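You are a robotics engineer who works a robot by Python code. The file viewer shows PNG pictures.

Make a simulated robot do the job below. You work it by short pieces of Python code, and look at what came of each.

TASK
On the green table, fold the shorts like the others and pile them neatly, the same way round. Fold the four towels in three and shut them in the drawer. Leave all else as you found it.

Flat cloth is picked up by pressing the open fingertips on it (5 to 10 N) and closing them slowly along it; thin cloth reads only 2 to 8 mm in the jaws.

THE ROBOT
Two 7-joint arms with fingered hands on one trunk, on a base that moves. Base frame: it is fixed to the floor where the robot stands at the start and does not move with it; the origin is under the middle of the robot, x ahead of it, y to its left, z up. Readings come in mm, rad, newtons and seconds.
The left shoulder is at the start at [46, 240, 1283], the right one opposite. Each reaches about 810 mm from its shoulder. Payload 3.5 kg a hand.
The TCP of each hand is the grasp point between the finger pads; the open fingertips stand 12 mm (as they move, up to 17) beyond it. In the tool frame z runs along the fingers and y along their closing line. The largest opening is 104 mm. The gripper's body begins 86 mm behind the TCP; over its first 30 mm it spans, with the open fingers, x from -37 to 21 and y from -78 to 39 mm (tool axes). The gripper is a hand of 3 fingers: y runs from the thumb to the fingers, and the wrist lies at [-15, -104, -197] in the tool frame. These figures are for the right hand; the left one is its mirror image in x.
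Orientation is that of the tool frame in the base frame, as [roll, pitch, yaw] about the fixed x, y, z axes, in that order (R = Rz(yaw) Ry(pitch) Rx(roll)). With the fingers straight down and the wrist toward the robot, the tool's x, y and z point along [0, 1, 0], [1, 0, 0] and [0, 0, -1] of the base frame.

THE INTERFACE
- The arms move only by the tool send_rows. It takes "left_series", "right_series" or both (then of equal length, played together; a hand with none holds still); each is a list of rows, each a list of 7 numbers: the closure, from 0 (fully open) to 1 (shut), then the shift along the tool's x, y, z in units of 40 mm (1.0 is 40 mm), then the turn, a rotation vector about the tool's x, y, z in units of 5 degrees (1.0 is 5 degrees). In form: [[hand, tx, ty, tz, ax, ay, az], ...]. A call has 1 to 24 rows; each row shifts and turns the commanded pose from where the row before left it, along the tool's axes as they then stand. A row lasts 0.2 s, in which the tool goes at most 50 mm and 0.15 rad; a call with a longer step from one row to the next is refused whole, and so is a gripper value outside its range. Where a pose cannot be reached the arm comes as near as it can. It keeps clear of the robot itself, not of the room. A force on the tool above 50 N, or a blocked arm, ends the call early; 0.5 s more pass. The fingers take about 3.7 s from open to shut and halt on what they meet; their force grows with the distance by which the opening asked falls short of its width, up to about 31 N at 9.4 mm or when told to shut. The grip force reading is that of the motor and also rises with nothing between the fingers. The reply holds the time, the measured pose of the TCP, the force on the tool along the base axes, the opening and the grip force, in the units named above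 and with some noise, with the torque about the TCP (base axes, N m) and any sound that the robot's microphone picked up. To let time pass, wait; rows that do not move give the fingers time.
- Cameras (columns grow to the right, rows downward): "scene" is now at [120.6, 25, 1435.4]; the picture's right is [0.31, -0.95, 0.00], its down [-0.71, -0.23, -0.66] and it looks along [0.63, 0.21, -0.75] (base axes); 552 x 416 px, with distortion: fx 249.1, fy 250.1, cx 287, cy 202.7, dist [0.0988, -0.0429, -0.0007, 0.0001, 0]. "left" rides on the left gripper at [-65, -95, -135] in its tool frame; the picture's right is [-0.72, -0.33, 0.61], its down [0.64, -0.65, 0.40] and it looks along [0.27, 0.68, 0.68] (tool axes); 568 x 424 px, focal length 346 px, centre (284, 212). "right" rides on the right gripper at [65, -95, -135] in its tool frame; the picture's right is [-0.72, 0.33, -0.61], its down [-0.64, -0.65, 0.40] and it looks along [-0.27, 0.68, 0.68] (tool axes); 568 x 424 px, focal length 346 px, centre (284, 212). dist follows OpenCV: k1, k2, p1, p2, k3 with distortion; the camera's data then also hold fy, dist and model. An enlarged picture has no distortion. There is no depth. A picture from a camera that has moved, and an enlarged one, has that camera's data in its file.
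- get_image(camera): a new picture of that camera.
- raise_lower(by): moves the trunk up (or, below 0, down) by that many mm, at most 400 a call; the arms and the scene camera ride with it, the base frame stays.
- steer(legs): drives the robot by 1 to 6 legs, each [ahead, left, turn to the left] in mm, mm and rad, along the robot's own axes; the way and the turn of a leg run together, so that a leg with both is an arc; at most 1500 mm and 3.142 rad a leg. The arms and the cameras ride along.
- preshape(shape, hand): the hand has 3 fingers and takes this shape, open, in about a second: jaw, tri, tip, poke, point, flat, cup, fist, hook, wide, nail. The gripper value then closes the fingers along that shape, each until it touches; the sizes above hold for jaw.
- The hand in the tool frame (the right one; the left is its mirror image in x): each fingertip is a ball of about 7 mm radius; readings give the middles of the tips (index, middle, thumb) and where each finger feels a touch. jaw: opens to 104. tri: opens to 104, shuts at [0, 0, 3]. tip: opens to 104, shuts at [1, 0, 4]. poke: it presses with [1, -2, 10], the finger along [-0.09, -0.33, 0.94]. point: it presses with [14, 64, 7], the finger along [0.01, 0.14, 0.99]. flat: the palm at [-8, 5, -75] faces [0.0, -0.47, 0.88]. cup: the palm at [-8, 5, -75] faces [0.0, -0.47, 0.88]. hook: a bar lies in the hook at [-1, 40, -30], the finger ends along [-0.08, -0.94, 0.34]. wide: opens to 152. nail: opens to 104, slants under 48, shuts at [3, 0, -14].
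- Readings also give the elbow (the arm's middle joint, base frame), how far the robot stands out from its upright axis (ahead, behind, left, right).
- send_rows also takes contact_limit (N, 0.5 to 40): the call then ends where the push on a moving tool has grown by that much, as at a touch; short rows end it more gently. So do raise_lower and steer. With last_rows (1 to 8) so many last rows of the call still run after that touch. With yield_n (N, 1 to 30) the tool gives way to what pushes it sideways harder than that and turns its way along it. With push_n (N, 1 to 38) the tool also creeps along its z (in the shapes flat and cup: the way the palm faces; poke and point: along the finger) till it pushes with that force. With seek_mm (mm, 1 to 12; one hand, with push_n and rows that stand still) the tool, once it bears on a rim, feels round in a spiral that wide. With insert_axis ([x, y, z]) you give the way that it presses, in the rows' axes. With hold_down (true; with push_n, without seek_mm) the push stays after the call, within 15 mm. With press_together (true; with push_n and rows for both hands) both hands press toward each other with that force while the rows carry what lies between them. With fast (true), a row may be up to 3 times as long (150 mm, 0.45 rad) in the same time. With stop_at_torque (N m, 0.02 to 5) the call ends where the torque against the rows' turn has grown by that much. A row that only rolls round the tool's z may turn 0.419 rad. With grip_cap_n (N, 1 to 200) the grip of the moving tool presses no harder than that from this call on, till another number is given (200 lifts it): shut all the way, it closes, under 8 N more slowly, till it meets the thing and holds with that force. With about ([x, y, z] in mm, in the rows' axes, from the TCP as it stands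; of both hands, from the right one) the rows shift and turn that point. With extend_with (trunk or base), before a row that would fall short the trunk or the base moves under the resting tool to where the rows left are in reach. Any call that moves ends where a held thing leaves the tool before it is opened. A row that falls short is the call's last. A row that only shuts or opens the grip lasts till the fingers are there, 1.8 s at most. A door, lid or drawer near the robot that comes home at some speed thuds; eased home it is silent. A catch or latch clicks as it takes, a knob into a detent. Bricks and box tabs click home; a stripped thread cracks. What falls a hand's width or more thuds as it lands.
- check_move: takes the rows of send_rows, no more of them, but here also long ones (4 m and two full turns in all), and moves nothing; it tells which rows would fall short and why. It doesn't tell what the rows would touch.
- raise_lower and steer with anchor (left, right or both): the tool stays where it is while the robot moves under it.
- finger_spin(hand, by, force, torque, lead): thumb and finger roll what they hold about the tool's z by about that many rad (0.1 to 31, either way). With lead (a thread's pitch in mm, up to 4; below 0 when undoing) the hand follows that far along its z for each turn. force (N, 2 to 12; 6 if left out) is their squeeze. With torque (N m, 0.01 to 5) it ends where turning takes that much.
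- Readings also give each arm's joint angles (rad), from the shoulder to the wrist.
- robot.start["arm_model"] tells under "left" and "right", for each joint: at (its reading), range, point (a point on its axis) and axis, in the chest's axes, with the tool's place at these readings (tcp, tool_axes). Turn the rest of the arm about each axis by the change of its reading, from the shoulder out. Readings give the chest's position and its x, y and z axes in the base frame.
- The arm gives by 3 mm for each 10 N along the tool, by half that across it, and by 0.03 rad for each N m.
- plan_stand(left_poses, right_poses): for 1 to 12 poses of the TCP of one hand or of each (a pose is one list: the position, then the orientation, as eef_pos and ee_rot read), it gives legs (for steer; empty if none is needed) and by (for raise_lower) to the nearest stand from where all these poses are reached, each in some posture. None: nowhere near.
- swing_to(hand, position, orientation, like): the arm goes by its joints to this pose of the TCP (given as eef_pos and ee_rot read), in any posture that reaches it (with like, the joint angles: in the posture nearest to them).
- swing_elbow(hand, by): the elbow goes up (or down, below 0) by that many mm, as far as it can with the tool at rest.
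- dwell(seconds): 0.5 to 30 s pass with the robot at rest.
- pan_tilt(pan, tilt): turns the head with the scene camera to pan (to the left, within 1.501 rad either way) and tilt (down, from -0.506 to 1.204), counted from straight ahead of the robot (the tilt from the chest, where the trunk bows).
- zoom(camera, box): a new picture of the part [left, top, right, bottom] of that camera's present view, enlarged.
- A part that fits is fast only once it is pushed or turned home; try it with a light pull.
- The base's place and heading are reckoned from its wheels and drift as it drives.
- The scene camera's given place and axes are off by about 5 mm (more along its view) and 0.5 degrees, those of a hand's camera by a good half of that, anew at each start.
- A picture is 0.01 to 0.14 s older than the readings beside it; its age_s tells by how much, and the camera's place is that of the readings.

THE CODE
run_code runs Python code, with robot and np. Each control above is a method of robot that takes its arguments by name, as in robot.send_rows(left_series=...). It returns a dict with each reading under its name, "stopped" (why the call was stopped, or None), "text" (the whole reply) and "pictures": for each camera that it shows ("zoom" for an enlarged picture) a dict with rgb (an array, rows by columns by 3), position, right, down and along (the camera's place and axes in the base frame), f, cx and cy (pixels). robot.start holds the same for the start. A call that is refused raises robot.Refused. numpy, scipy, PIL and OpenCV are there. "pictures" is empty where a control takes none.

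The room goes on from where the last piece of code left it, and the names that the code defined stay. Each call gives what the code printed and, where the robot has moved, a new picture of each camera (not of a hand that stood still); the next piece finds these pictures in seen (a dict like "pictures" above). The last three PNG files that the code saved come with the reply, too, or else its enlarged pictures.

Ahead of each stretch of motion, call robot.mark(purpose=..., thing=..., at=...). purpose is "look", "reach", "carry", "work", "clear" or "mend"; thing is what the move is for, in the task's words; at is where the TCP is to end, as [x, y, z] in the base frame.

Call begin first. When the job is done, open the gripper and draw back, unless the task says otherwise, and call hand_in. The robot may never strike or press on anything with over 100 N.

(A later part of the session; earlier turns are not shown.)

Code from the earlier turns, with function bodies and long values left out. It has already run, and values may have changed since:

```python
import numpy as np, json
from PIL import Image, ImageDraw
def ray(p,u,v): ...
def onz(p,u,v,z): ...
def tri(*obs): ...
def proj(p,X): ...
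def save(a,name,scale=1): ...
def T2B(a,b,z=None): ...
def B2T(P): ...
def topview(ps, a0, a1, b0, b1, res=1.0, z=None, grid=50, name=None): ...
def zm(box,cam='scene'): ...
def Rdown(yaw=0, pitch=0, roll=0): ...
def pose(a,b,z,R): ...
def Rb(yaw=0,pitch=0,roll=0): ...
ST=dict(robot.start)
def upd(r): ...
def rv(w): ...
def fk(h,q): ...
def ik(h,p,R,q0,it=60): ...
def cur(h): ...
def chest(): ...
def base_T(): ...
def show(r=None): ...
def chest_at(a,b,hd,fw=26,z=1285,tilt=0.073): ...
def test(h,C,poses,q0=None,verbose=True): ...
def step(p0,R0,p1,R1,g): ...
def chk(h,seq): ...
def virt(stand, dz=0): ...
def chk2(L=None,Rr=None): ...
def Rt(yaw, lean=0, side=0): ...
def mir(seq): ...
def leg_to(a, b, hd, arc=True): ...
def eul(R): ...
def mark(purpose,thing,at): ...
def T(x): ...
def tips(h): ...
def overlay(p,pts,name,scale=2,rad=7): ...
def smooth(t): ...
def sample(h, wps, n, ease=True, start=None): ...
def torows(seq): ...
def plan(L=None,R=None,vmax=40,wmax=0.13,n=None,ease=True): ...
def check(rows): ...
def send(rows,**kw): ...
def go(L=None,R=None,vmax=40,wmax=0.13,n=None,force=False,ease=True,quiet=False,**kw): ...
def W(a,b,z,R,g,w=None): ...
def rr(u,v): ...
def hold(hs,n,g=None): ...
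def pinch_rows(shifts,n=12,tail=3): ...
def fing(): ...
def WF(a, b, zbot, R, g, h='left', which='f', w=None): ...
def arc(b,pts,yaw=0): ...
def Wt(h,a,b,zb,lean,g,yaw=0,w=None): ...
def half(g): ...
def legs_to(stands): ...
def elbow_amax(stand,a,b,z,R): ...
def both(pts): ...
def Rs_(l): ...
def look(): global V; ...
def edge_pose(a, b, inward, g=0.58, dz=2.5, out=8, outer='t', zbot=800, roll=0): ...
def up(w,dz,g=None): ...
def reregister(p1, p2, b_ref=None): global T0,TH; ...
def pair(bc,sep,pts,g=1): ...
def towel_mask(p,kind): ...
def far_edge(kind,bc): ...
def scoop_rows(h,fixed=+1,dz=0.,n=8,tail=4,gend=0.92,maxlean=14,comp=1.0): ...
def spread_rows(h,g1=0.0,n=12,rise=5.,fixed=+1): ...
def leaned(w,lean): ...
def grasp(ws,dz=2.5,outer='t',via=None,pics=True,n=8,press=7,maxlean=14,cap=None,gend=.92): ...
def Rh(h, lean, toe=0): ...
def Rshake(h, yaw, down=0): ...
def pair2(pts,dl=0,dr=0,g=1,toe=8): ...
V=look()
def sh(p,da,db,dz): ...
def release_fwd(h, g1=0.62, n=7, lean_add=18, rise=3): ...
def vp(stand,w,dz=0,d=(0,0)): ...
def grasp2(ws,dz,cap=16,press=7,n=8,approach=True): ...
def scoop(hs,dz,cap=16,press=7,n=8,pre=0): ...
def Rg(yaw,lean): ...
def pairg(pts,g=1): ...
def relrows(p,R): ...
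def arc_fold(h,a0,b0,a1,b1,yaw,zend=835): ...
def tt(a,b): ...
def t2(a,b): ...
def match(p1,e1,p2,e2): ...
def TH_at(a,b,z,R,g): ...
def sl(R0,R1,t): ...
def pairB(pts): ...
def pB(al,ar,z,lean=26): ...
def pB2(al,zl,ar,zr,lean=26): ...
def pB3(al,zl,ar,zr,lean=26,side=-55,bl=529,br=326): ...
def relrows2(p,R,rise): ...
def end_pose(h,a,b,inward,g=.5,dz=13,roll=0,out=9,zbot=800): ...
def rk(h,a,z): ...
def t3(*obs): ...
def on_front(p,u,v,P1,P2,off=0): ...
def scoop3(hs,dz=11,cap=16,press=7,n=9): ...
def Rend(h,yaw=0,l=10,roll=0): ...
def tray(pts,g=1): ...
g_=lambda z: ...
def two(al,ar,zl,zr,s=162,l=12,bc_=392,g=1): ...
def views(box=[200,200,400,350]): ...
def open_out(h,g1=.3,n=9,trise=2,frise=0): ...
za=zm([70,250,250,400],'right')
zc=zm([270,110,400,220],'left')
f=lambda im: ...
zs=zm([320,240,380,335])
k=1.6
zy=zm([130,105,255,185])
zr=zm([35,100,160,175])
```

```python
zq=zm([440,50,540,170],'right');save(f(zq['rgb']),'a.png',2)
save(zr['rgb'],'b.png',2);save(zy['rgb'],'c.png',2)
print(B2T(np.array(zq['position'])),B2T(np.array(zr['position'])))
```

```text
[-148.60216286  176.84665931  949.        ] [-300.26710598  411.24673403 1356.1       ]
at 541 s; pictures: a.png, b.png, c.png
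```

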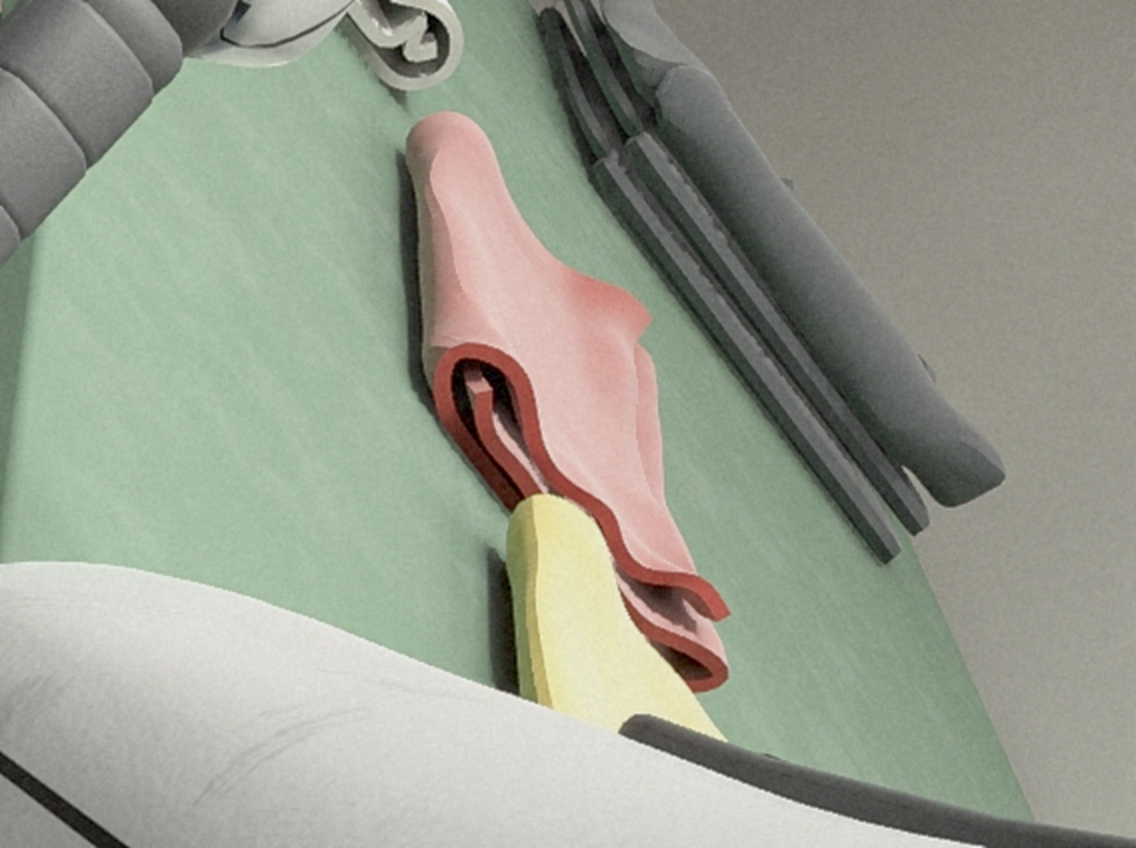

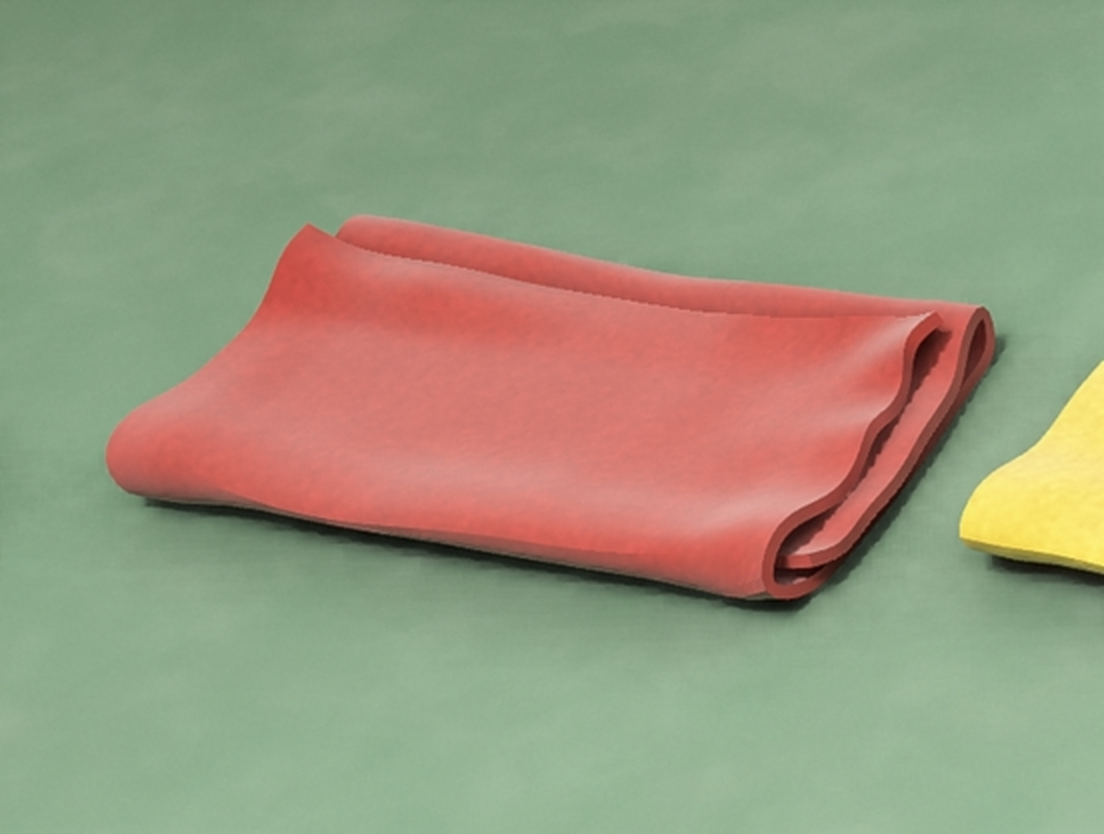

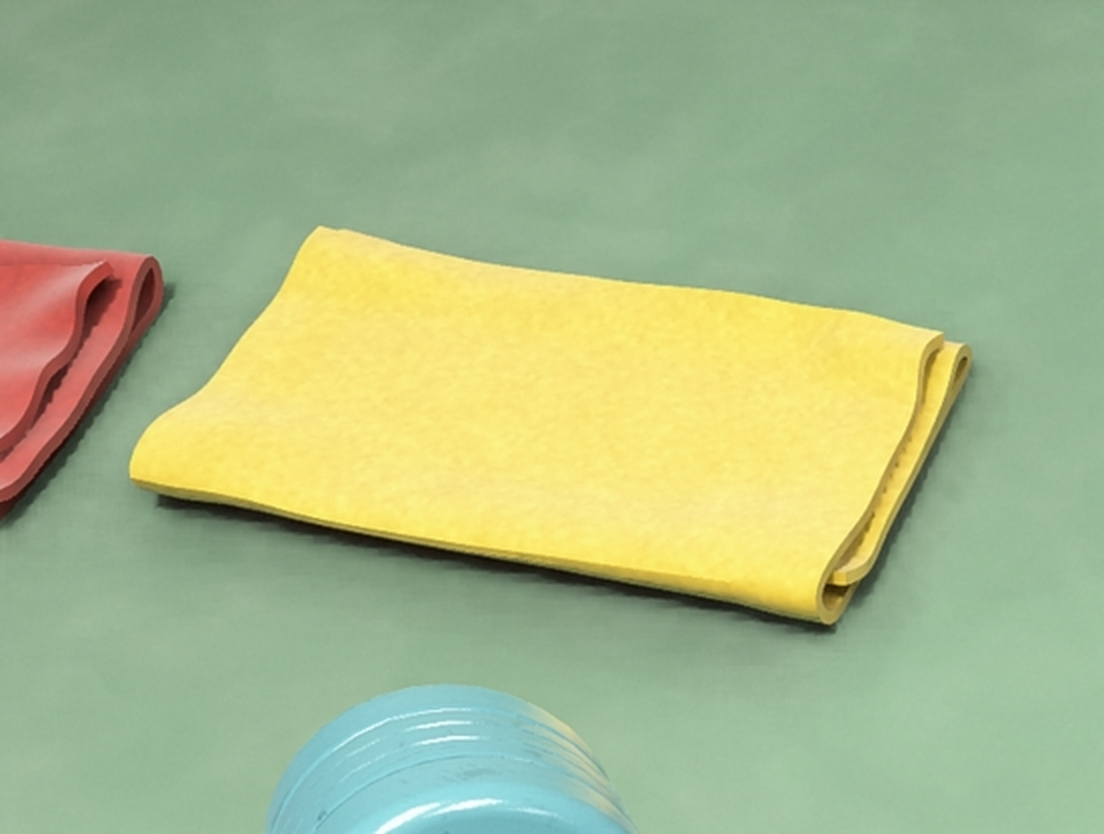

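```python
def onb(p,u,v,b):
    o,d=ray(p,u,v);O=B2T(o);D=B2T(o+d)-O;return O+D*(b-O[1])/D[1]
k=2
for nm,u,v,b in[('red loop top',515,365,965),('red loop bottom',450,440,965),('red mid top',555,465,965),('red mid bot',515,505,965),('red flap corner',730,610,975),('red far loop top',725,660,960),('red far loop bot',690,690,960),('red left loop top',485,125,1210),('red left corner',652,318,1210),('yellow left loop top',590,520,915),('white loop top',462,30,1270),('white loop bot',375,60,1270)]:
    print(nm,onb(zq,u/k,v/k,b).round(1))
print(B2T(tri((zq,730/k,610/k),(zr,938/k,316/k))[0]),B2T(tri((zq,652/k,318/k),(zr,306/k,225/k))[0]))
```

```text
red loop top [200.2 965.  825.6]
red loop bottom [209.6 965.  800.2]
red mid top [235.4 965.  817.7]
red mid bot [240.  965.  802.8]
red flap corner [314.9 975.  828.6]
red far loop top [321.1 960.  821.7]
red far loop bot [324.8 960.  809.3]
red left loop top [ 220.1 1210.   826.7]
red left corner [ 322.9 1210.   831.6]
yellow left loop top [231.9 915.  824.3]
white loop top [ 204.4 1270.   832.2]
white loop bot [ 193.  1270.   804.1]
[308.08387376 972.16663514 826.8       ] [ 322.56401143 1222.0170216   827.7       ]
at 541 s; pictures: none, as the robot has not moved
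```

```python
def ends(al,bl,ar,br,g=.38,roll=8,dz=11):
    rot=-np.degrees(np.arctan2(al-ar,bl-br))
    return {'left':end_pose('left',al,bl,-90+rot,g=g,dz=dz,roll=roll,out=9),'right':end_pose('right',ar,br,90+rot,g=g,dz=dz,roll=-roll,out=9)},rot
ws,rot=ends(278,912,257,658,roll=4);print(rot,[B2T(ws[h][0]).round(1) for h in ws])
for st in[(-325,800,-3),(-300,850,-4),(-310,830,-4),(-340,800,-4),(-280,860,-4)]:
    print(st,chk2(*[[vp(st,ws[h],110),vp(st,ws[h],45),vp(st,ws[h],0),vp(st,ws[h],-5,(15,0))] for h in('left','right')]))
print({k:v for k,v in ST.items() if 'stand' in k or 'out' in k})
```

```text
-4.726303292940442 [array([274.9, 881.7, 818. ]), array([258.9, 688.4, 818. ])]
(-325, 800, -3) left hand would fall short: row 4 (row 4: the arm is stretched; short by 12.0 mm and 0.0 rad; the last pose is in reach with the trunk moved by -100.0 mm; with extend_with the robot looks for a place from which the rows are in reach)
(-300, 850, -4) every row is in reach
(-310, 830, -4) every row is in reach
(-340, 800, -4) left hand would fall short: row 3, 4 (row 3: the arm is stretched; short by 15.0 mm and 0.0 rad; the last pose is in reach with the trunk moved by -150.0 mm; with extend_with the robot looks for a place from which the rows are in reach) | right hand would fall short: row 3, 4 (row 3: the arm is stretched; short by 7.0 mm and 0.0 rad; the last pose is in reach with the trunk moved by -100.0 mm; with extend_with the robot looks for a place from which the rows are in reach)
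(-280, 860, -4) every row is in reach
{'stands out': [430.0, 240.0, 480.0, 530.0], "left joints allow a turn about the tool's z of": [3.142, -2.269], "right joints allow a turn about the tool's z of": [0.0, -3.665]}
at 541 s; pictures: scene
```

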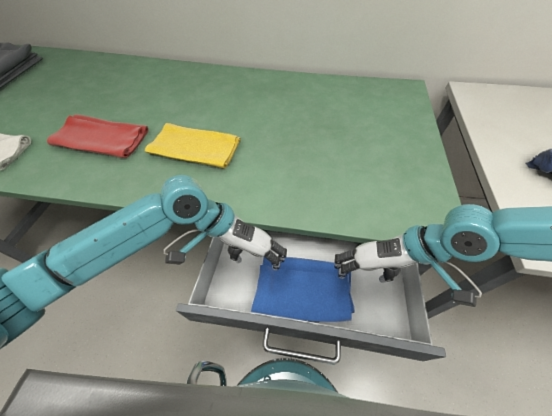

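```python
st=(-300,850,-4)
tg={h:vp(st,ws[h],75) for h in ws}
mark('reach','yellow towel',ws['right'][0])
P={}
for h in ws:
    p,R=cur(h);q,R1=tg[h]
    mid=p+(q-p)*.25;mid[2]=880
    P[h]=[(mid,R,.34),(np.array(q),R1,.38)]
go(P['left'],P['right'],vmax=45)
legs=legs_to([(-432,640,0),(-385,770,-2),st]);print(np.round(legs,2))
show(robot.steer(legs=legs))
look();topview([V['left'],V['right']],100,420,580,1000,res=.5,z=806,name='b.png')
```

```text
stopped: None []
left [128.4 497.8 893. ] F [0.0, -0.3, -0.3] w 64.2 g 0.0 elb [-139.  715. 1058.] q [ 1.08  0.27 -0.74  1.03  1.44 -1.34 -1.22]
right [135.7 305.3 891.7] F [-0.2, 0.3, 0.4] w 65.7 g 0.1 elb [ -91.   44. 1152.] q [ 1.48  0.53 -1.68  1.08  2.3  -0.93 -1.4 ]
base [-438.9  399.     2.8] chest [-397.  399. 1214.] [ 0.118 -0.028  0.993] t 543.5
[[ 1.2740e+01  2.4083e+02 -5.0000e-02]
 [ 4.4730e+01  1.3081e+02 -3.0000e-02]
 [ 8.0700e+01  8.4340e+01 -3.0000e-02]]
stopped: None []
left [275.3 877.5 892.9] F [-0.1, -0.5, 0.3] w 64.2 g 0.0 elb [  35. 1125. 1058.] q [ 1.08  0.28 -0.74  1.03  1.44 -1.34 -1.21]
right [260.6 685.  891.5] F [-0.4, 0.0, 0.1] w 65.7 g 0.0 elb [   5.  452. 1151.] q [ 1.48  0.53 -1.68  1.08  2.3  -0.93 -1.4 ]
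base [-298.6  843.6   -3.9] chest [-257.  840. 1214.] [ 0.114 -0.041  0.993] t 547.3
at 547 s; pictures: scene, right, left, b.png
```

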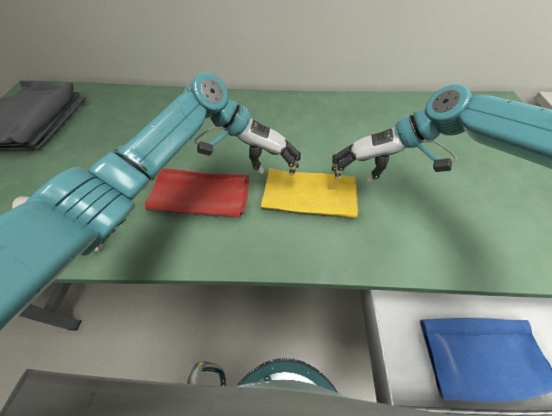

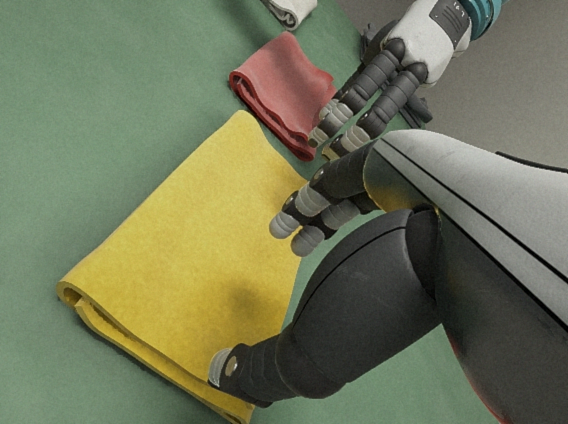

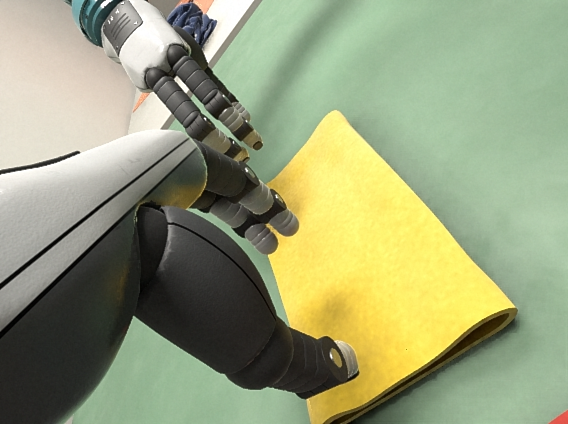

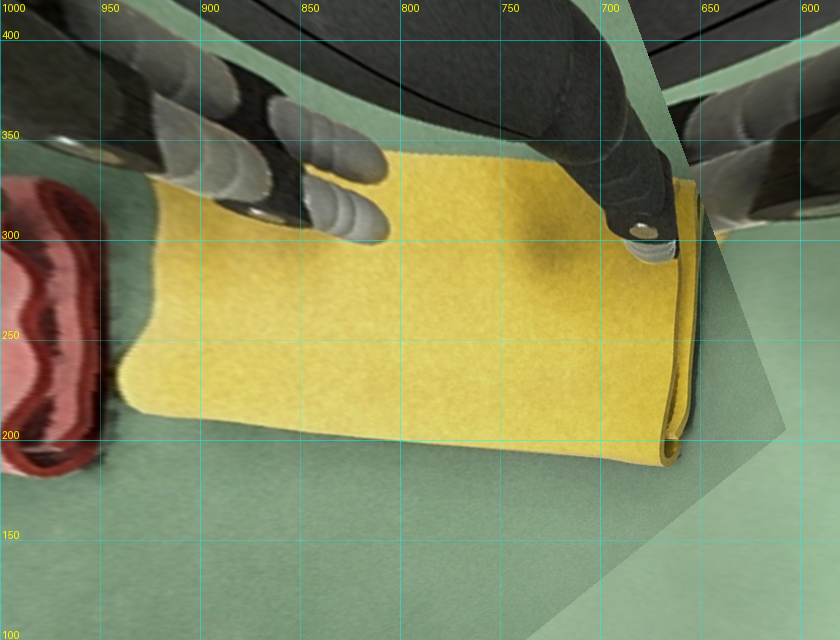

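```python
def endviews(a0,a1,bl,br,z=805,w=50,res=.25):
    ims=[]
    for h,b in(('left',bl),('right',br)):
        topview([V[h]],a0,a1,b-w,b+w,res=res,z=z,grid=10,name='t.png');ims.append(np.array(Image.open('t.png')))
    save(np.hstack(ims),'b.png')
endviews(170,370,910,655,res=.22)
save(zm([240,150,380,240])['rgb'],'a.png',1.5)
```

```text
at 547 s; pictures: t.png, b.png, a.png
```

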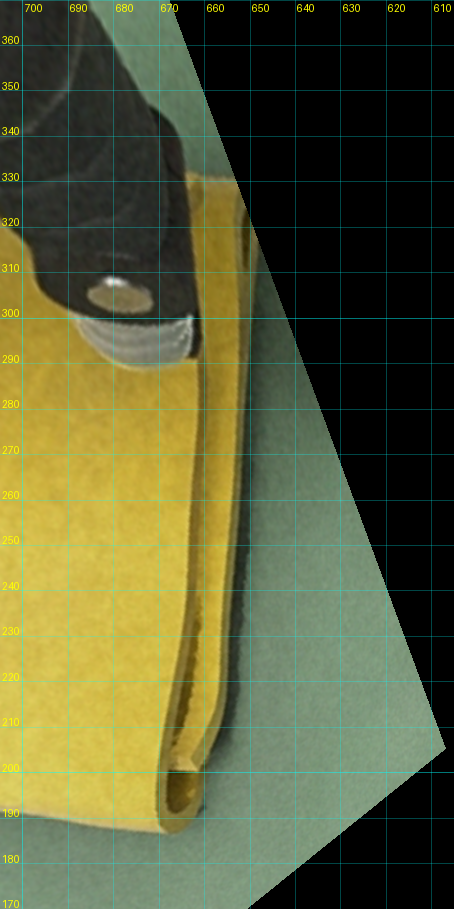

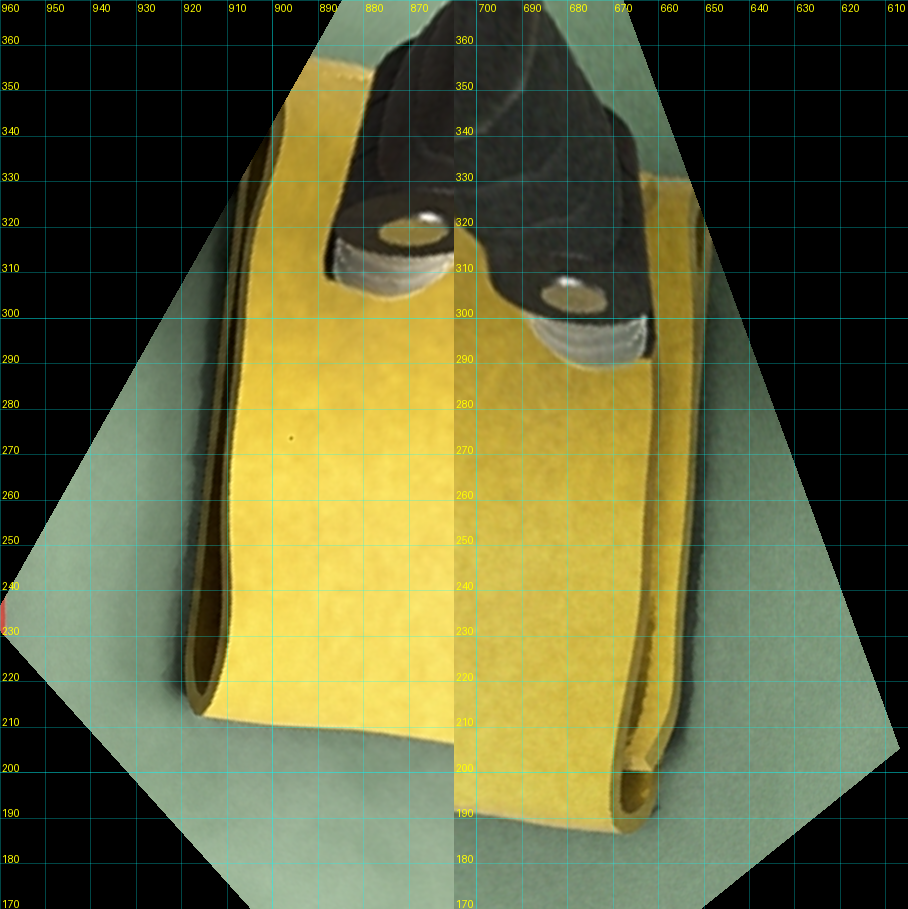

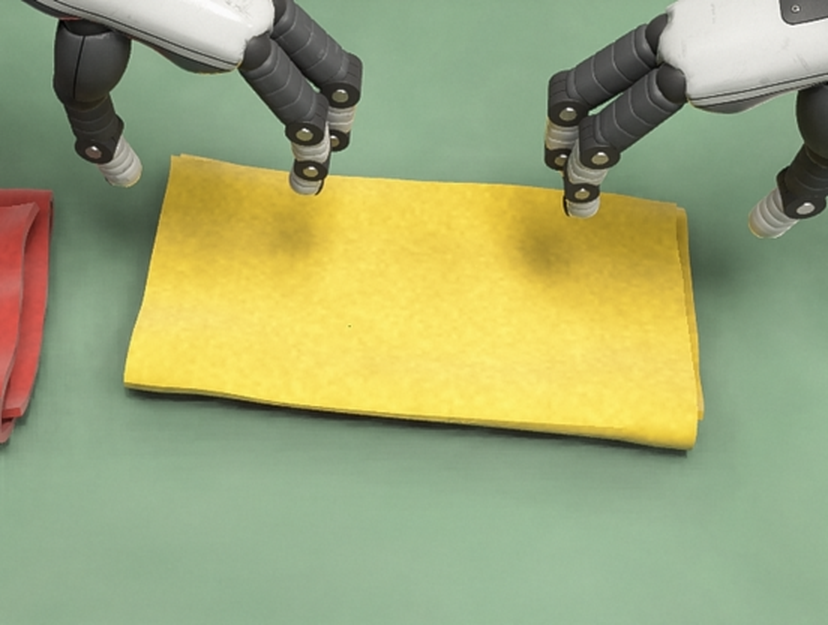

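```python
ws,rot=ends(282,911.5,259,652.5,roll=4);print(rot)
mark('reach','yellow towel',ws['right'][0])
grasp2(ws,11)
scoop3(['left','right'],n=10)
save(zm([240,150,380,240])['rgb'],'a.png',1.5)
```

```text
-5.074730378157527
['left_touch: [-, -, [-4.9, -45.9, 11.7]]', 'right_touch: [-, -, [3.9, -46.7, 11.1]]'] [array([278.5, 879.3, 818.1]), array([262.2, 684.6, 817.9])] [array([278.7, 881.2, 818. ]), array([261.1, 682.9, 818. ])]
stopped: None []
left [277.6 854.1 815.4] F [0.0, 0.7, 6.4] w 17.5 g 15.6 elb [  35. 1076. 1050.] q [ 1.05  0.1  -0.64  0.55  1.54 -1.25 -1.66]
right [264.8 709.3 815.8] F [-0.8, -1.2, 7.3] w 12.5 g 16.5 elb [1.000e+00 5.000e+02 1.082e+03] q [ 1.22  0.36 -1.47  0.72  2.38 -1.   -1.73]
base [-298.3  843.9   -4. ] chest [-259.  840. 1214.] [ 0.113 -0.041  0.993] t 553.2
left_fingertips: [[-6.2, 14.6, 3.1], [10.9, 17.0, 2.3], [-0.8, -9.3, 1.1]]
right_fingertips: [[4.5, 11.6, 2.6], [-10.7, 11.8, 2.8], [0.7, -9.5, 1.0]]
at 553 s; pictures: scene, right, left, c.png, a.png
```

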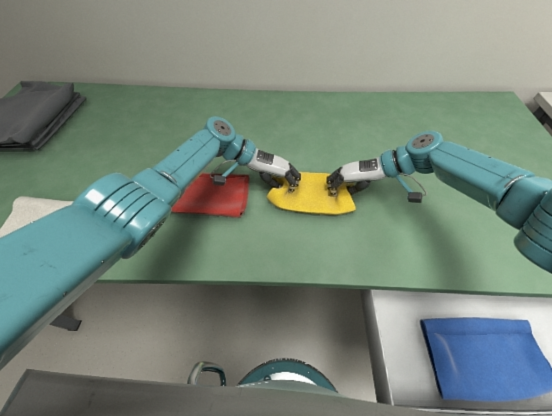

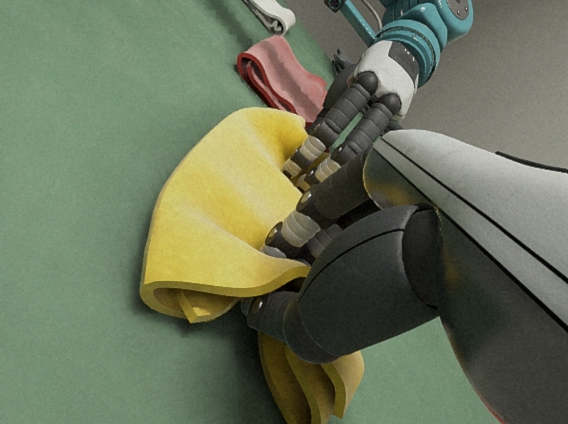

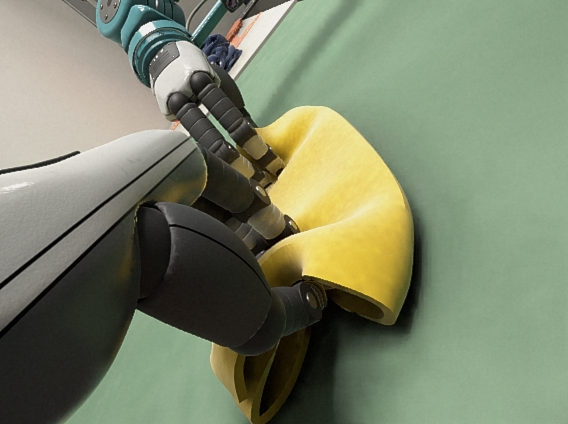

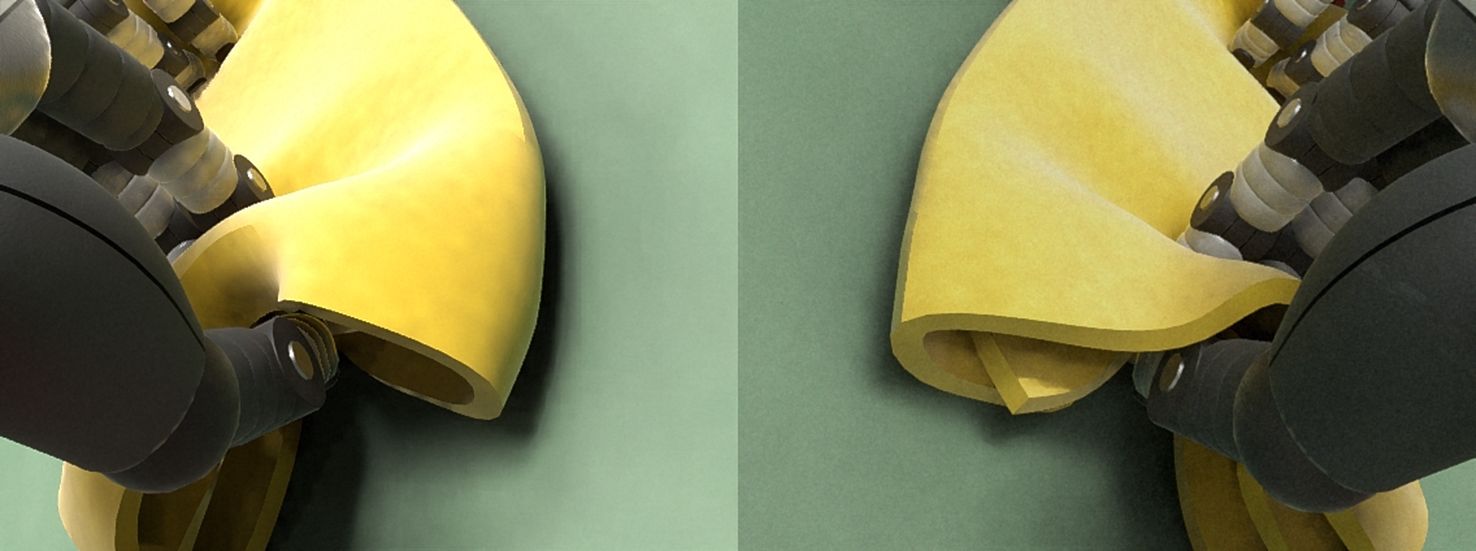

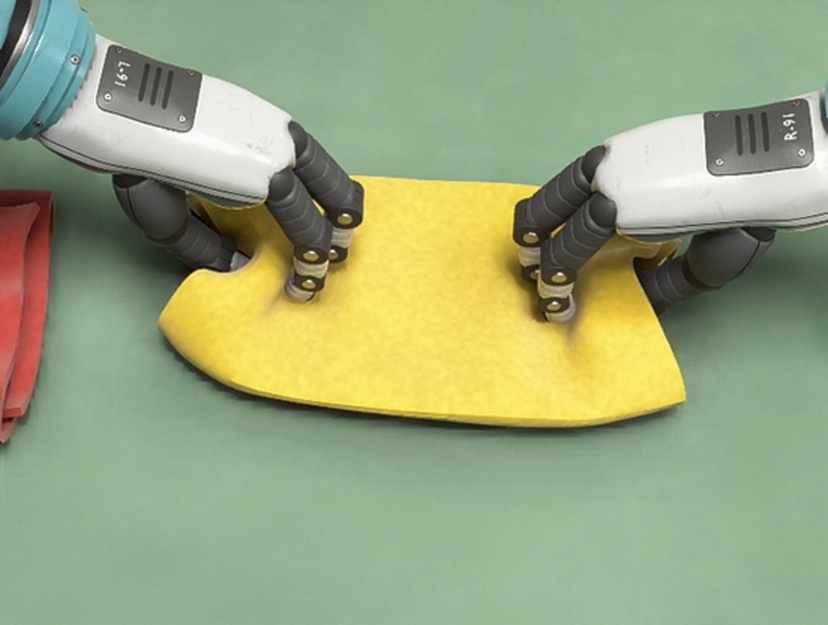

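```python
A=B2T(cur('left')[0]);B=B2T(cur('right')[0]);c=(A+B)/2;s0=np.linalg.norm((A-B)[:2]);print(c,s0)
L,R=tray([(c[0],c[1],850,s0,-5,14,4),(c[0]-30,c[1]+5,897,s0+2,-5,13,3),(c[0]-110,c[1]+30,915,s0+3,-4,12,0),(70,818,915,s0+3,-4,12,0)])
mark('carry','yellow towel',T2B(-84,320,712))
go(L,R,vmax=22)
views([200,180,400,330])
```

```text
[271.17245695 781.72357328 815.6       ] 145.40842479031258
stopped: None []
left [ 74.9 891.6 911.9] F [0.3, -0.5, 0.0] w 15.2 g 16.2 elb [ -75. 1235.  998.] q [ 0.6   0.64 -0.66  2.06  1.39 -1.27 -0.68]
right [ 64.2 743.9 911.8] F [0.4, 0.0, -0.2] w 6.8 g 16.3 elb [ -56.  371. 1181.] q [ 1.59  0.88 -1.91  2.06  1.87 -0.48 -0.73]
base [-298.3  843.9   -4. ] chest [-258.  840. 1214.] [ 0.114 -0.041  0.993] t 557.0
at 557 s; pictures: scene, right, left, a.png, c.png
```

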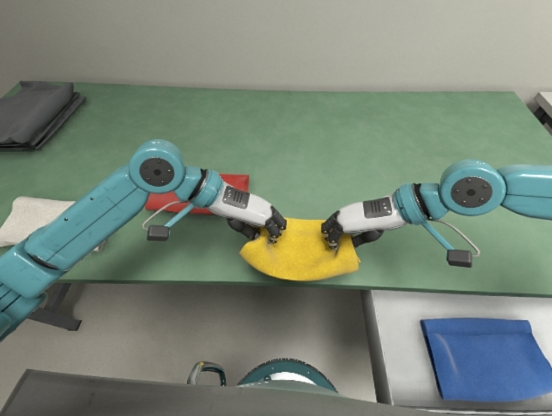

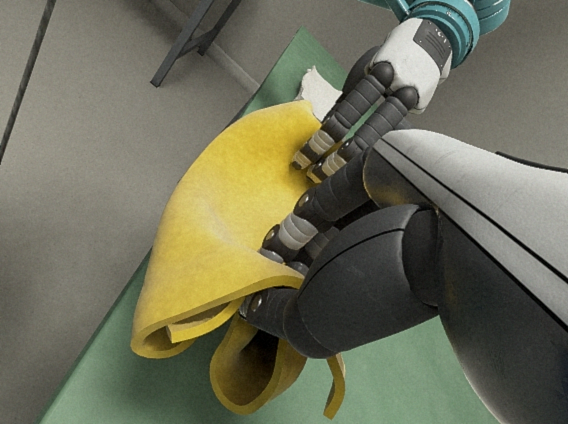

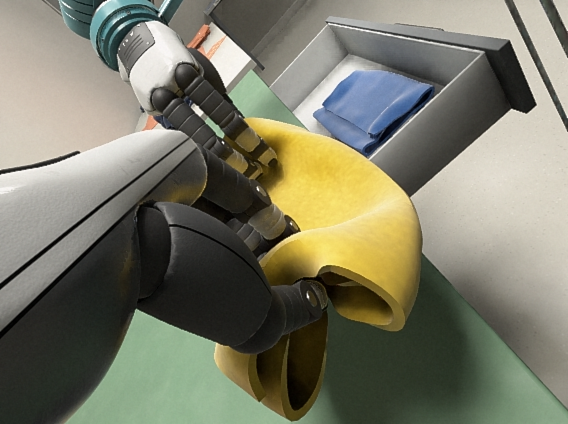

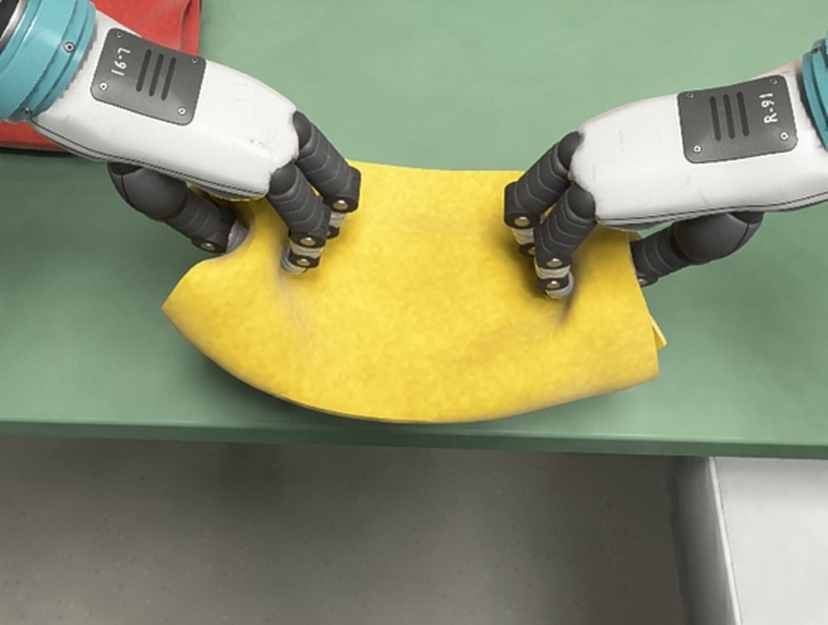

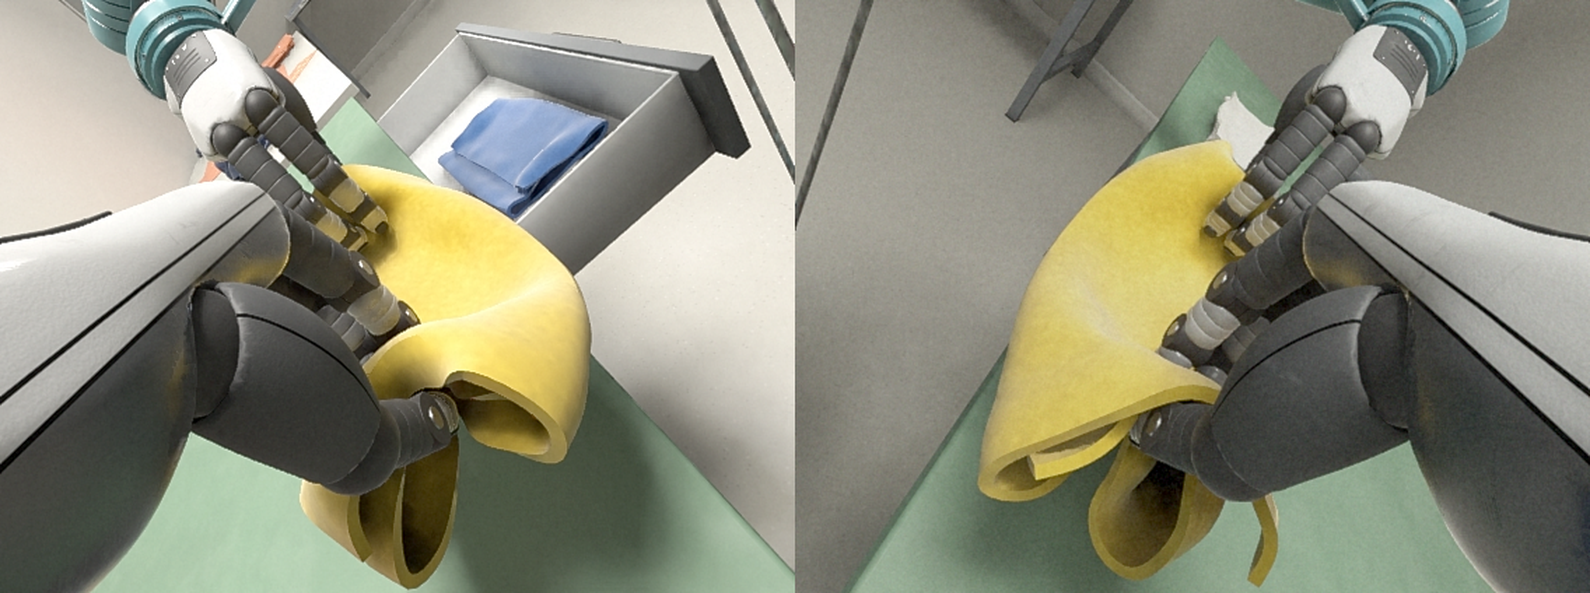

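```python
legs=legs_to([(-385,770,-2),(-436,640,0),(-448,392,0)]);print(np.round(legs,2).tolist())
show(robot.steer(legs=legs))
views([200,200,400,350])
topview([V['left'],V['right']],-230,40,120,660,res=.6,z=688,name='b.png')
```

```text
[[-82.77, -78.36, 0.03], [-48.73, -130.88, 0.03], [-12.0, -248.0, 0.0]]
stopped: None []
left [-76.1 472.  911.7] F [0.0, -0.7, 0.2] w 15.2 g 16.3 elb [-249.  803.  998.] q [ 0.6   0.64 -0.66  2.06  1.39 -1.28 -0.68]
right [-75.7 323.9 912. ] F [-0.5, -0.3, -0.3] w 6.8 g 16.2 elb [-169.  -56. 1181.] q [ 1.59  0.87 -1.91  2.06  1.87 -0.48 -0.73]
base [-4.478e+02  3.945e+02  3.000e-01] chest [-404.  396. 1214.] [ 0.116 -0.033  0.993] t 561.1
at 561 s; pictures: scene, right, left, a.png, c.png, b.png
```

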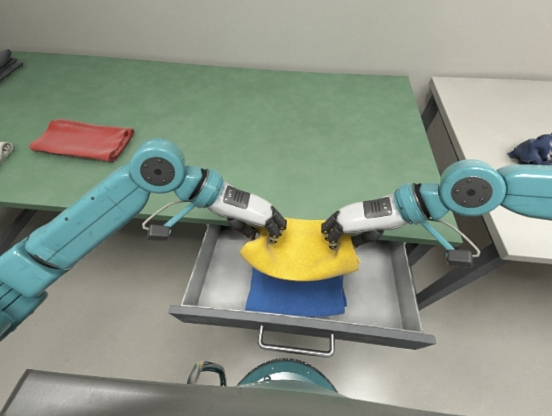

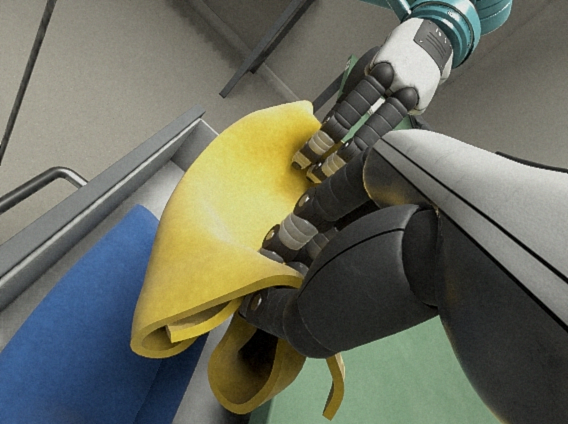

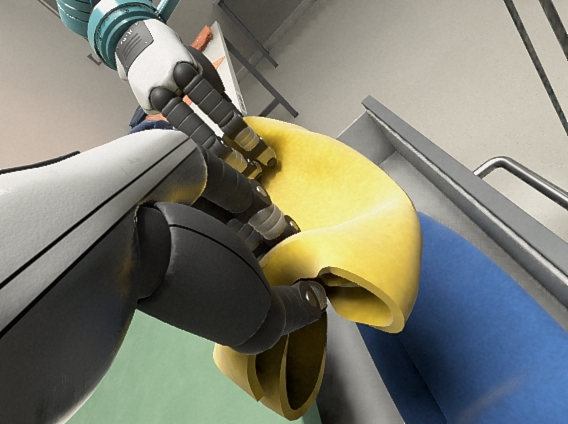

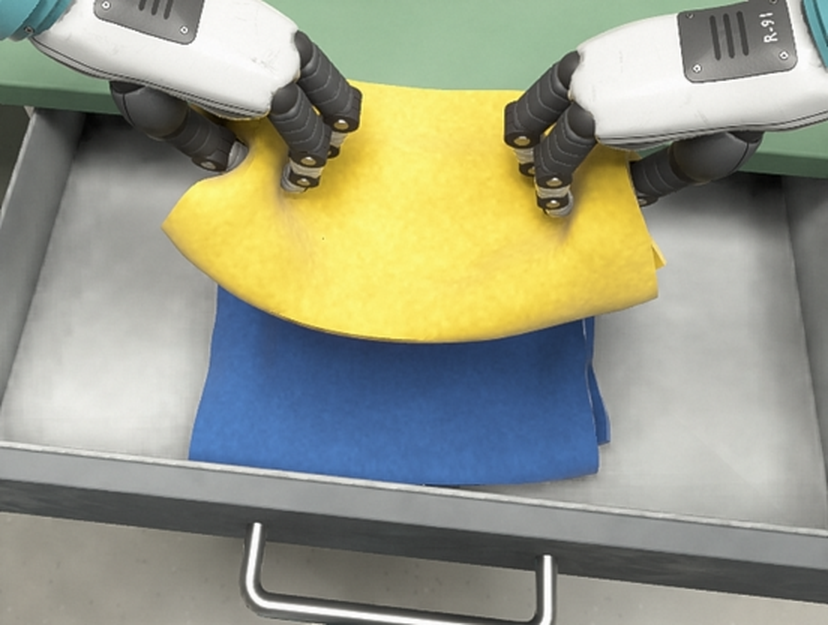

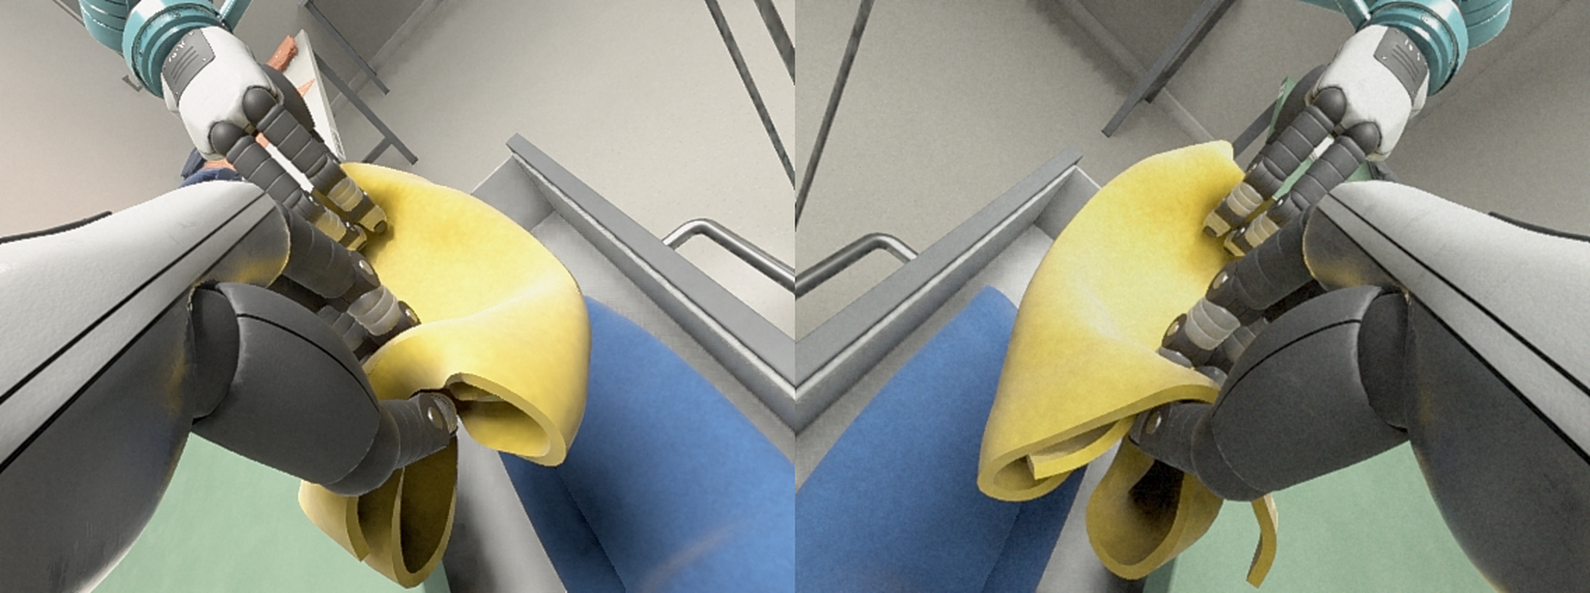

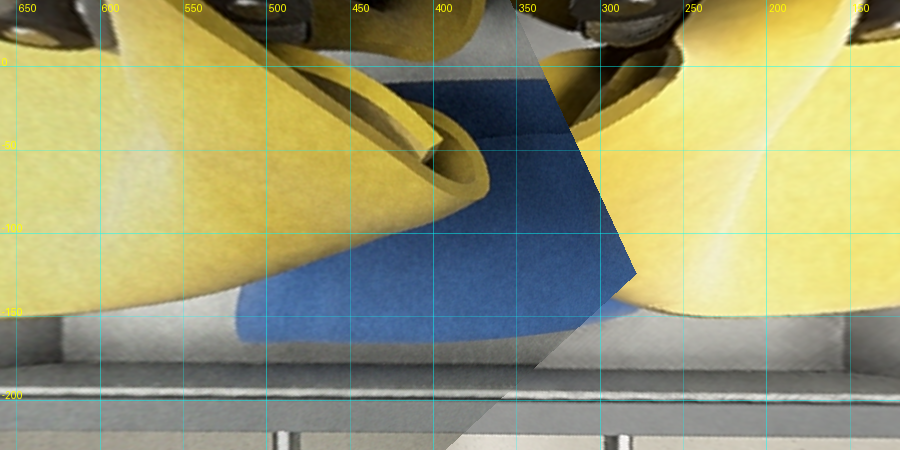

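```python
zs=zm([200,200,400,350]);k=1.5
print('Lnear',B2T(tri((zs,163/k,228/k),(V['left'],402,325))[0]),'Rnear',B2T(tri((zs,657/k,295/k),(V['right'],133,350))[0]))
for b in(490,510,530): print('L far',b,onb(V['left'],295,420,b).round(),onb(V['left'],218,350,b).round())
for b in(310,290,270): print('R far',b,onb(V['right'],240,413,b).round(),onb(V['right'],330,418,b).round())
print(B2T(np.array(V['left']['position'])),B2T(np.array(V['right']['position'])))
print('mid near',[B2T(onz(zs,420/k,341/k,z)).round() for z in(870,885,900)],'mid far',[B2T(onz(zs,430/k,90/k,z)).round() for z in(870,885,900)])
```

```text
Lnear [-110.91800133  517.82631262  901.        ] Rnear [-106.6752513   280.98759308  864.8       ]
L far 490 [ -3. 490. 835.] [-33. 490. 925.]
L far 510 [-30. 510. 872.] [-54. 510. 944.]
L far 530 [-57. 530. 909.] [-75. 530. 964.]
R far 310 [-13. 310. 811.] [ 18. 310. 865.]
R far 290 [-37. 290. 851.] [-12. 290. 894.]
R far 270 [-60. 270. 890.] [-41. 270. 924.]
[-141.2460097   592.12639275 1025.        ] [-139.43758774  202.39701279 1024.2       ]
mid near [array([-142.,  394.,  870.]), array([-147.,  394.,  885.]), array([-152.,  395.,  900.])] mid far [array([ -4., 399., 870.]), array([-13., 399., 885.]), array([-23., 399., 900.])]
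at 561 s; pictures: 1172_zoom.png
```

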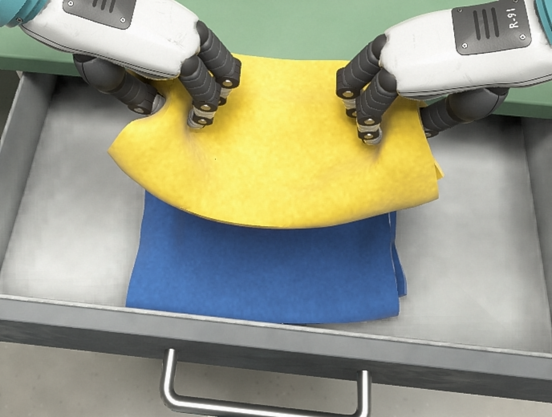

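```python
pts=[two(-84,-84,860,860,s=149,bc_=393),two(-84,-84,770,770,s=149,bc_=392),two(-84,-84,738,738,s=149,bc_=392)]
go([p[0] for p in pts],[p[1] for p in pts],vmax=20)
views([220,220,380,340])
```

```text
stopped: None []
left [-84.3 466.5 738. ] F [0.1, -0.7, 0.6] w 15.2 g 15.9 elb [-293.  772.  957.] q [ 0.4   0.53 -0.77  1.64  1.34 -1.01 -1.15]
right [-84.3 317.7 737.9] F [0.1, -0.4, 0.0] w 6.8 g 16.8 elb [-186.  -25. 1066.] q [ 1.08  0.74 -1.79  1.65  1.97 -0.39 -1.24]
base [-4.479e+02  3.940e+02  3.000e-01] chest [-404.  396. 1214.] [ 0.117 -0.033  0.993] t 563.9
at 564 s; pictures: scene, right, left, a.png, c.png
```

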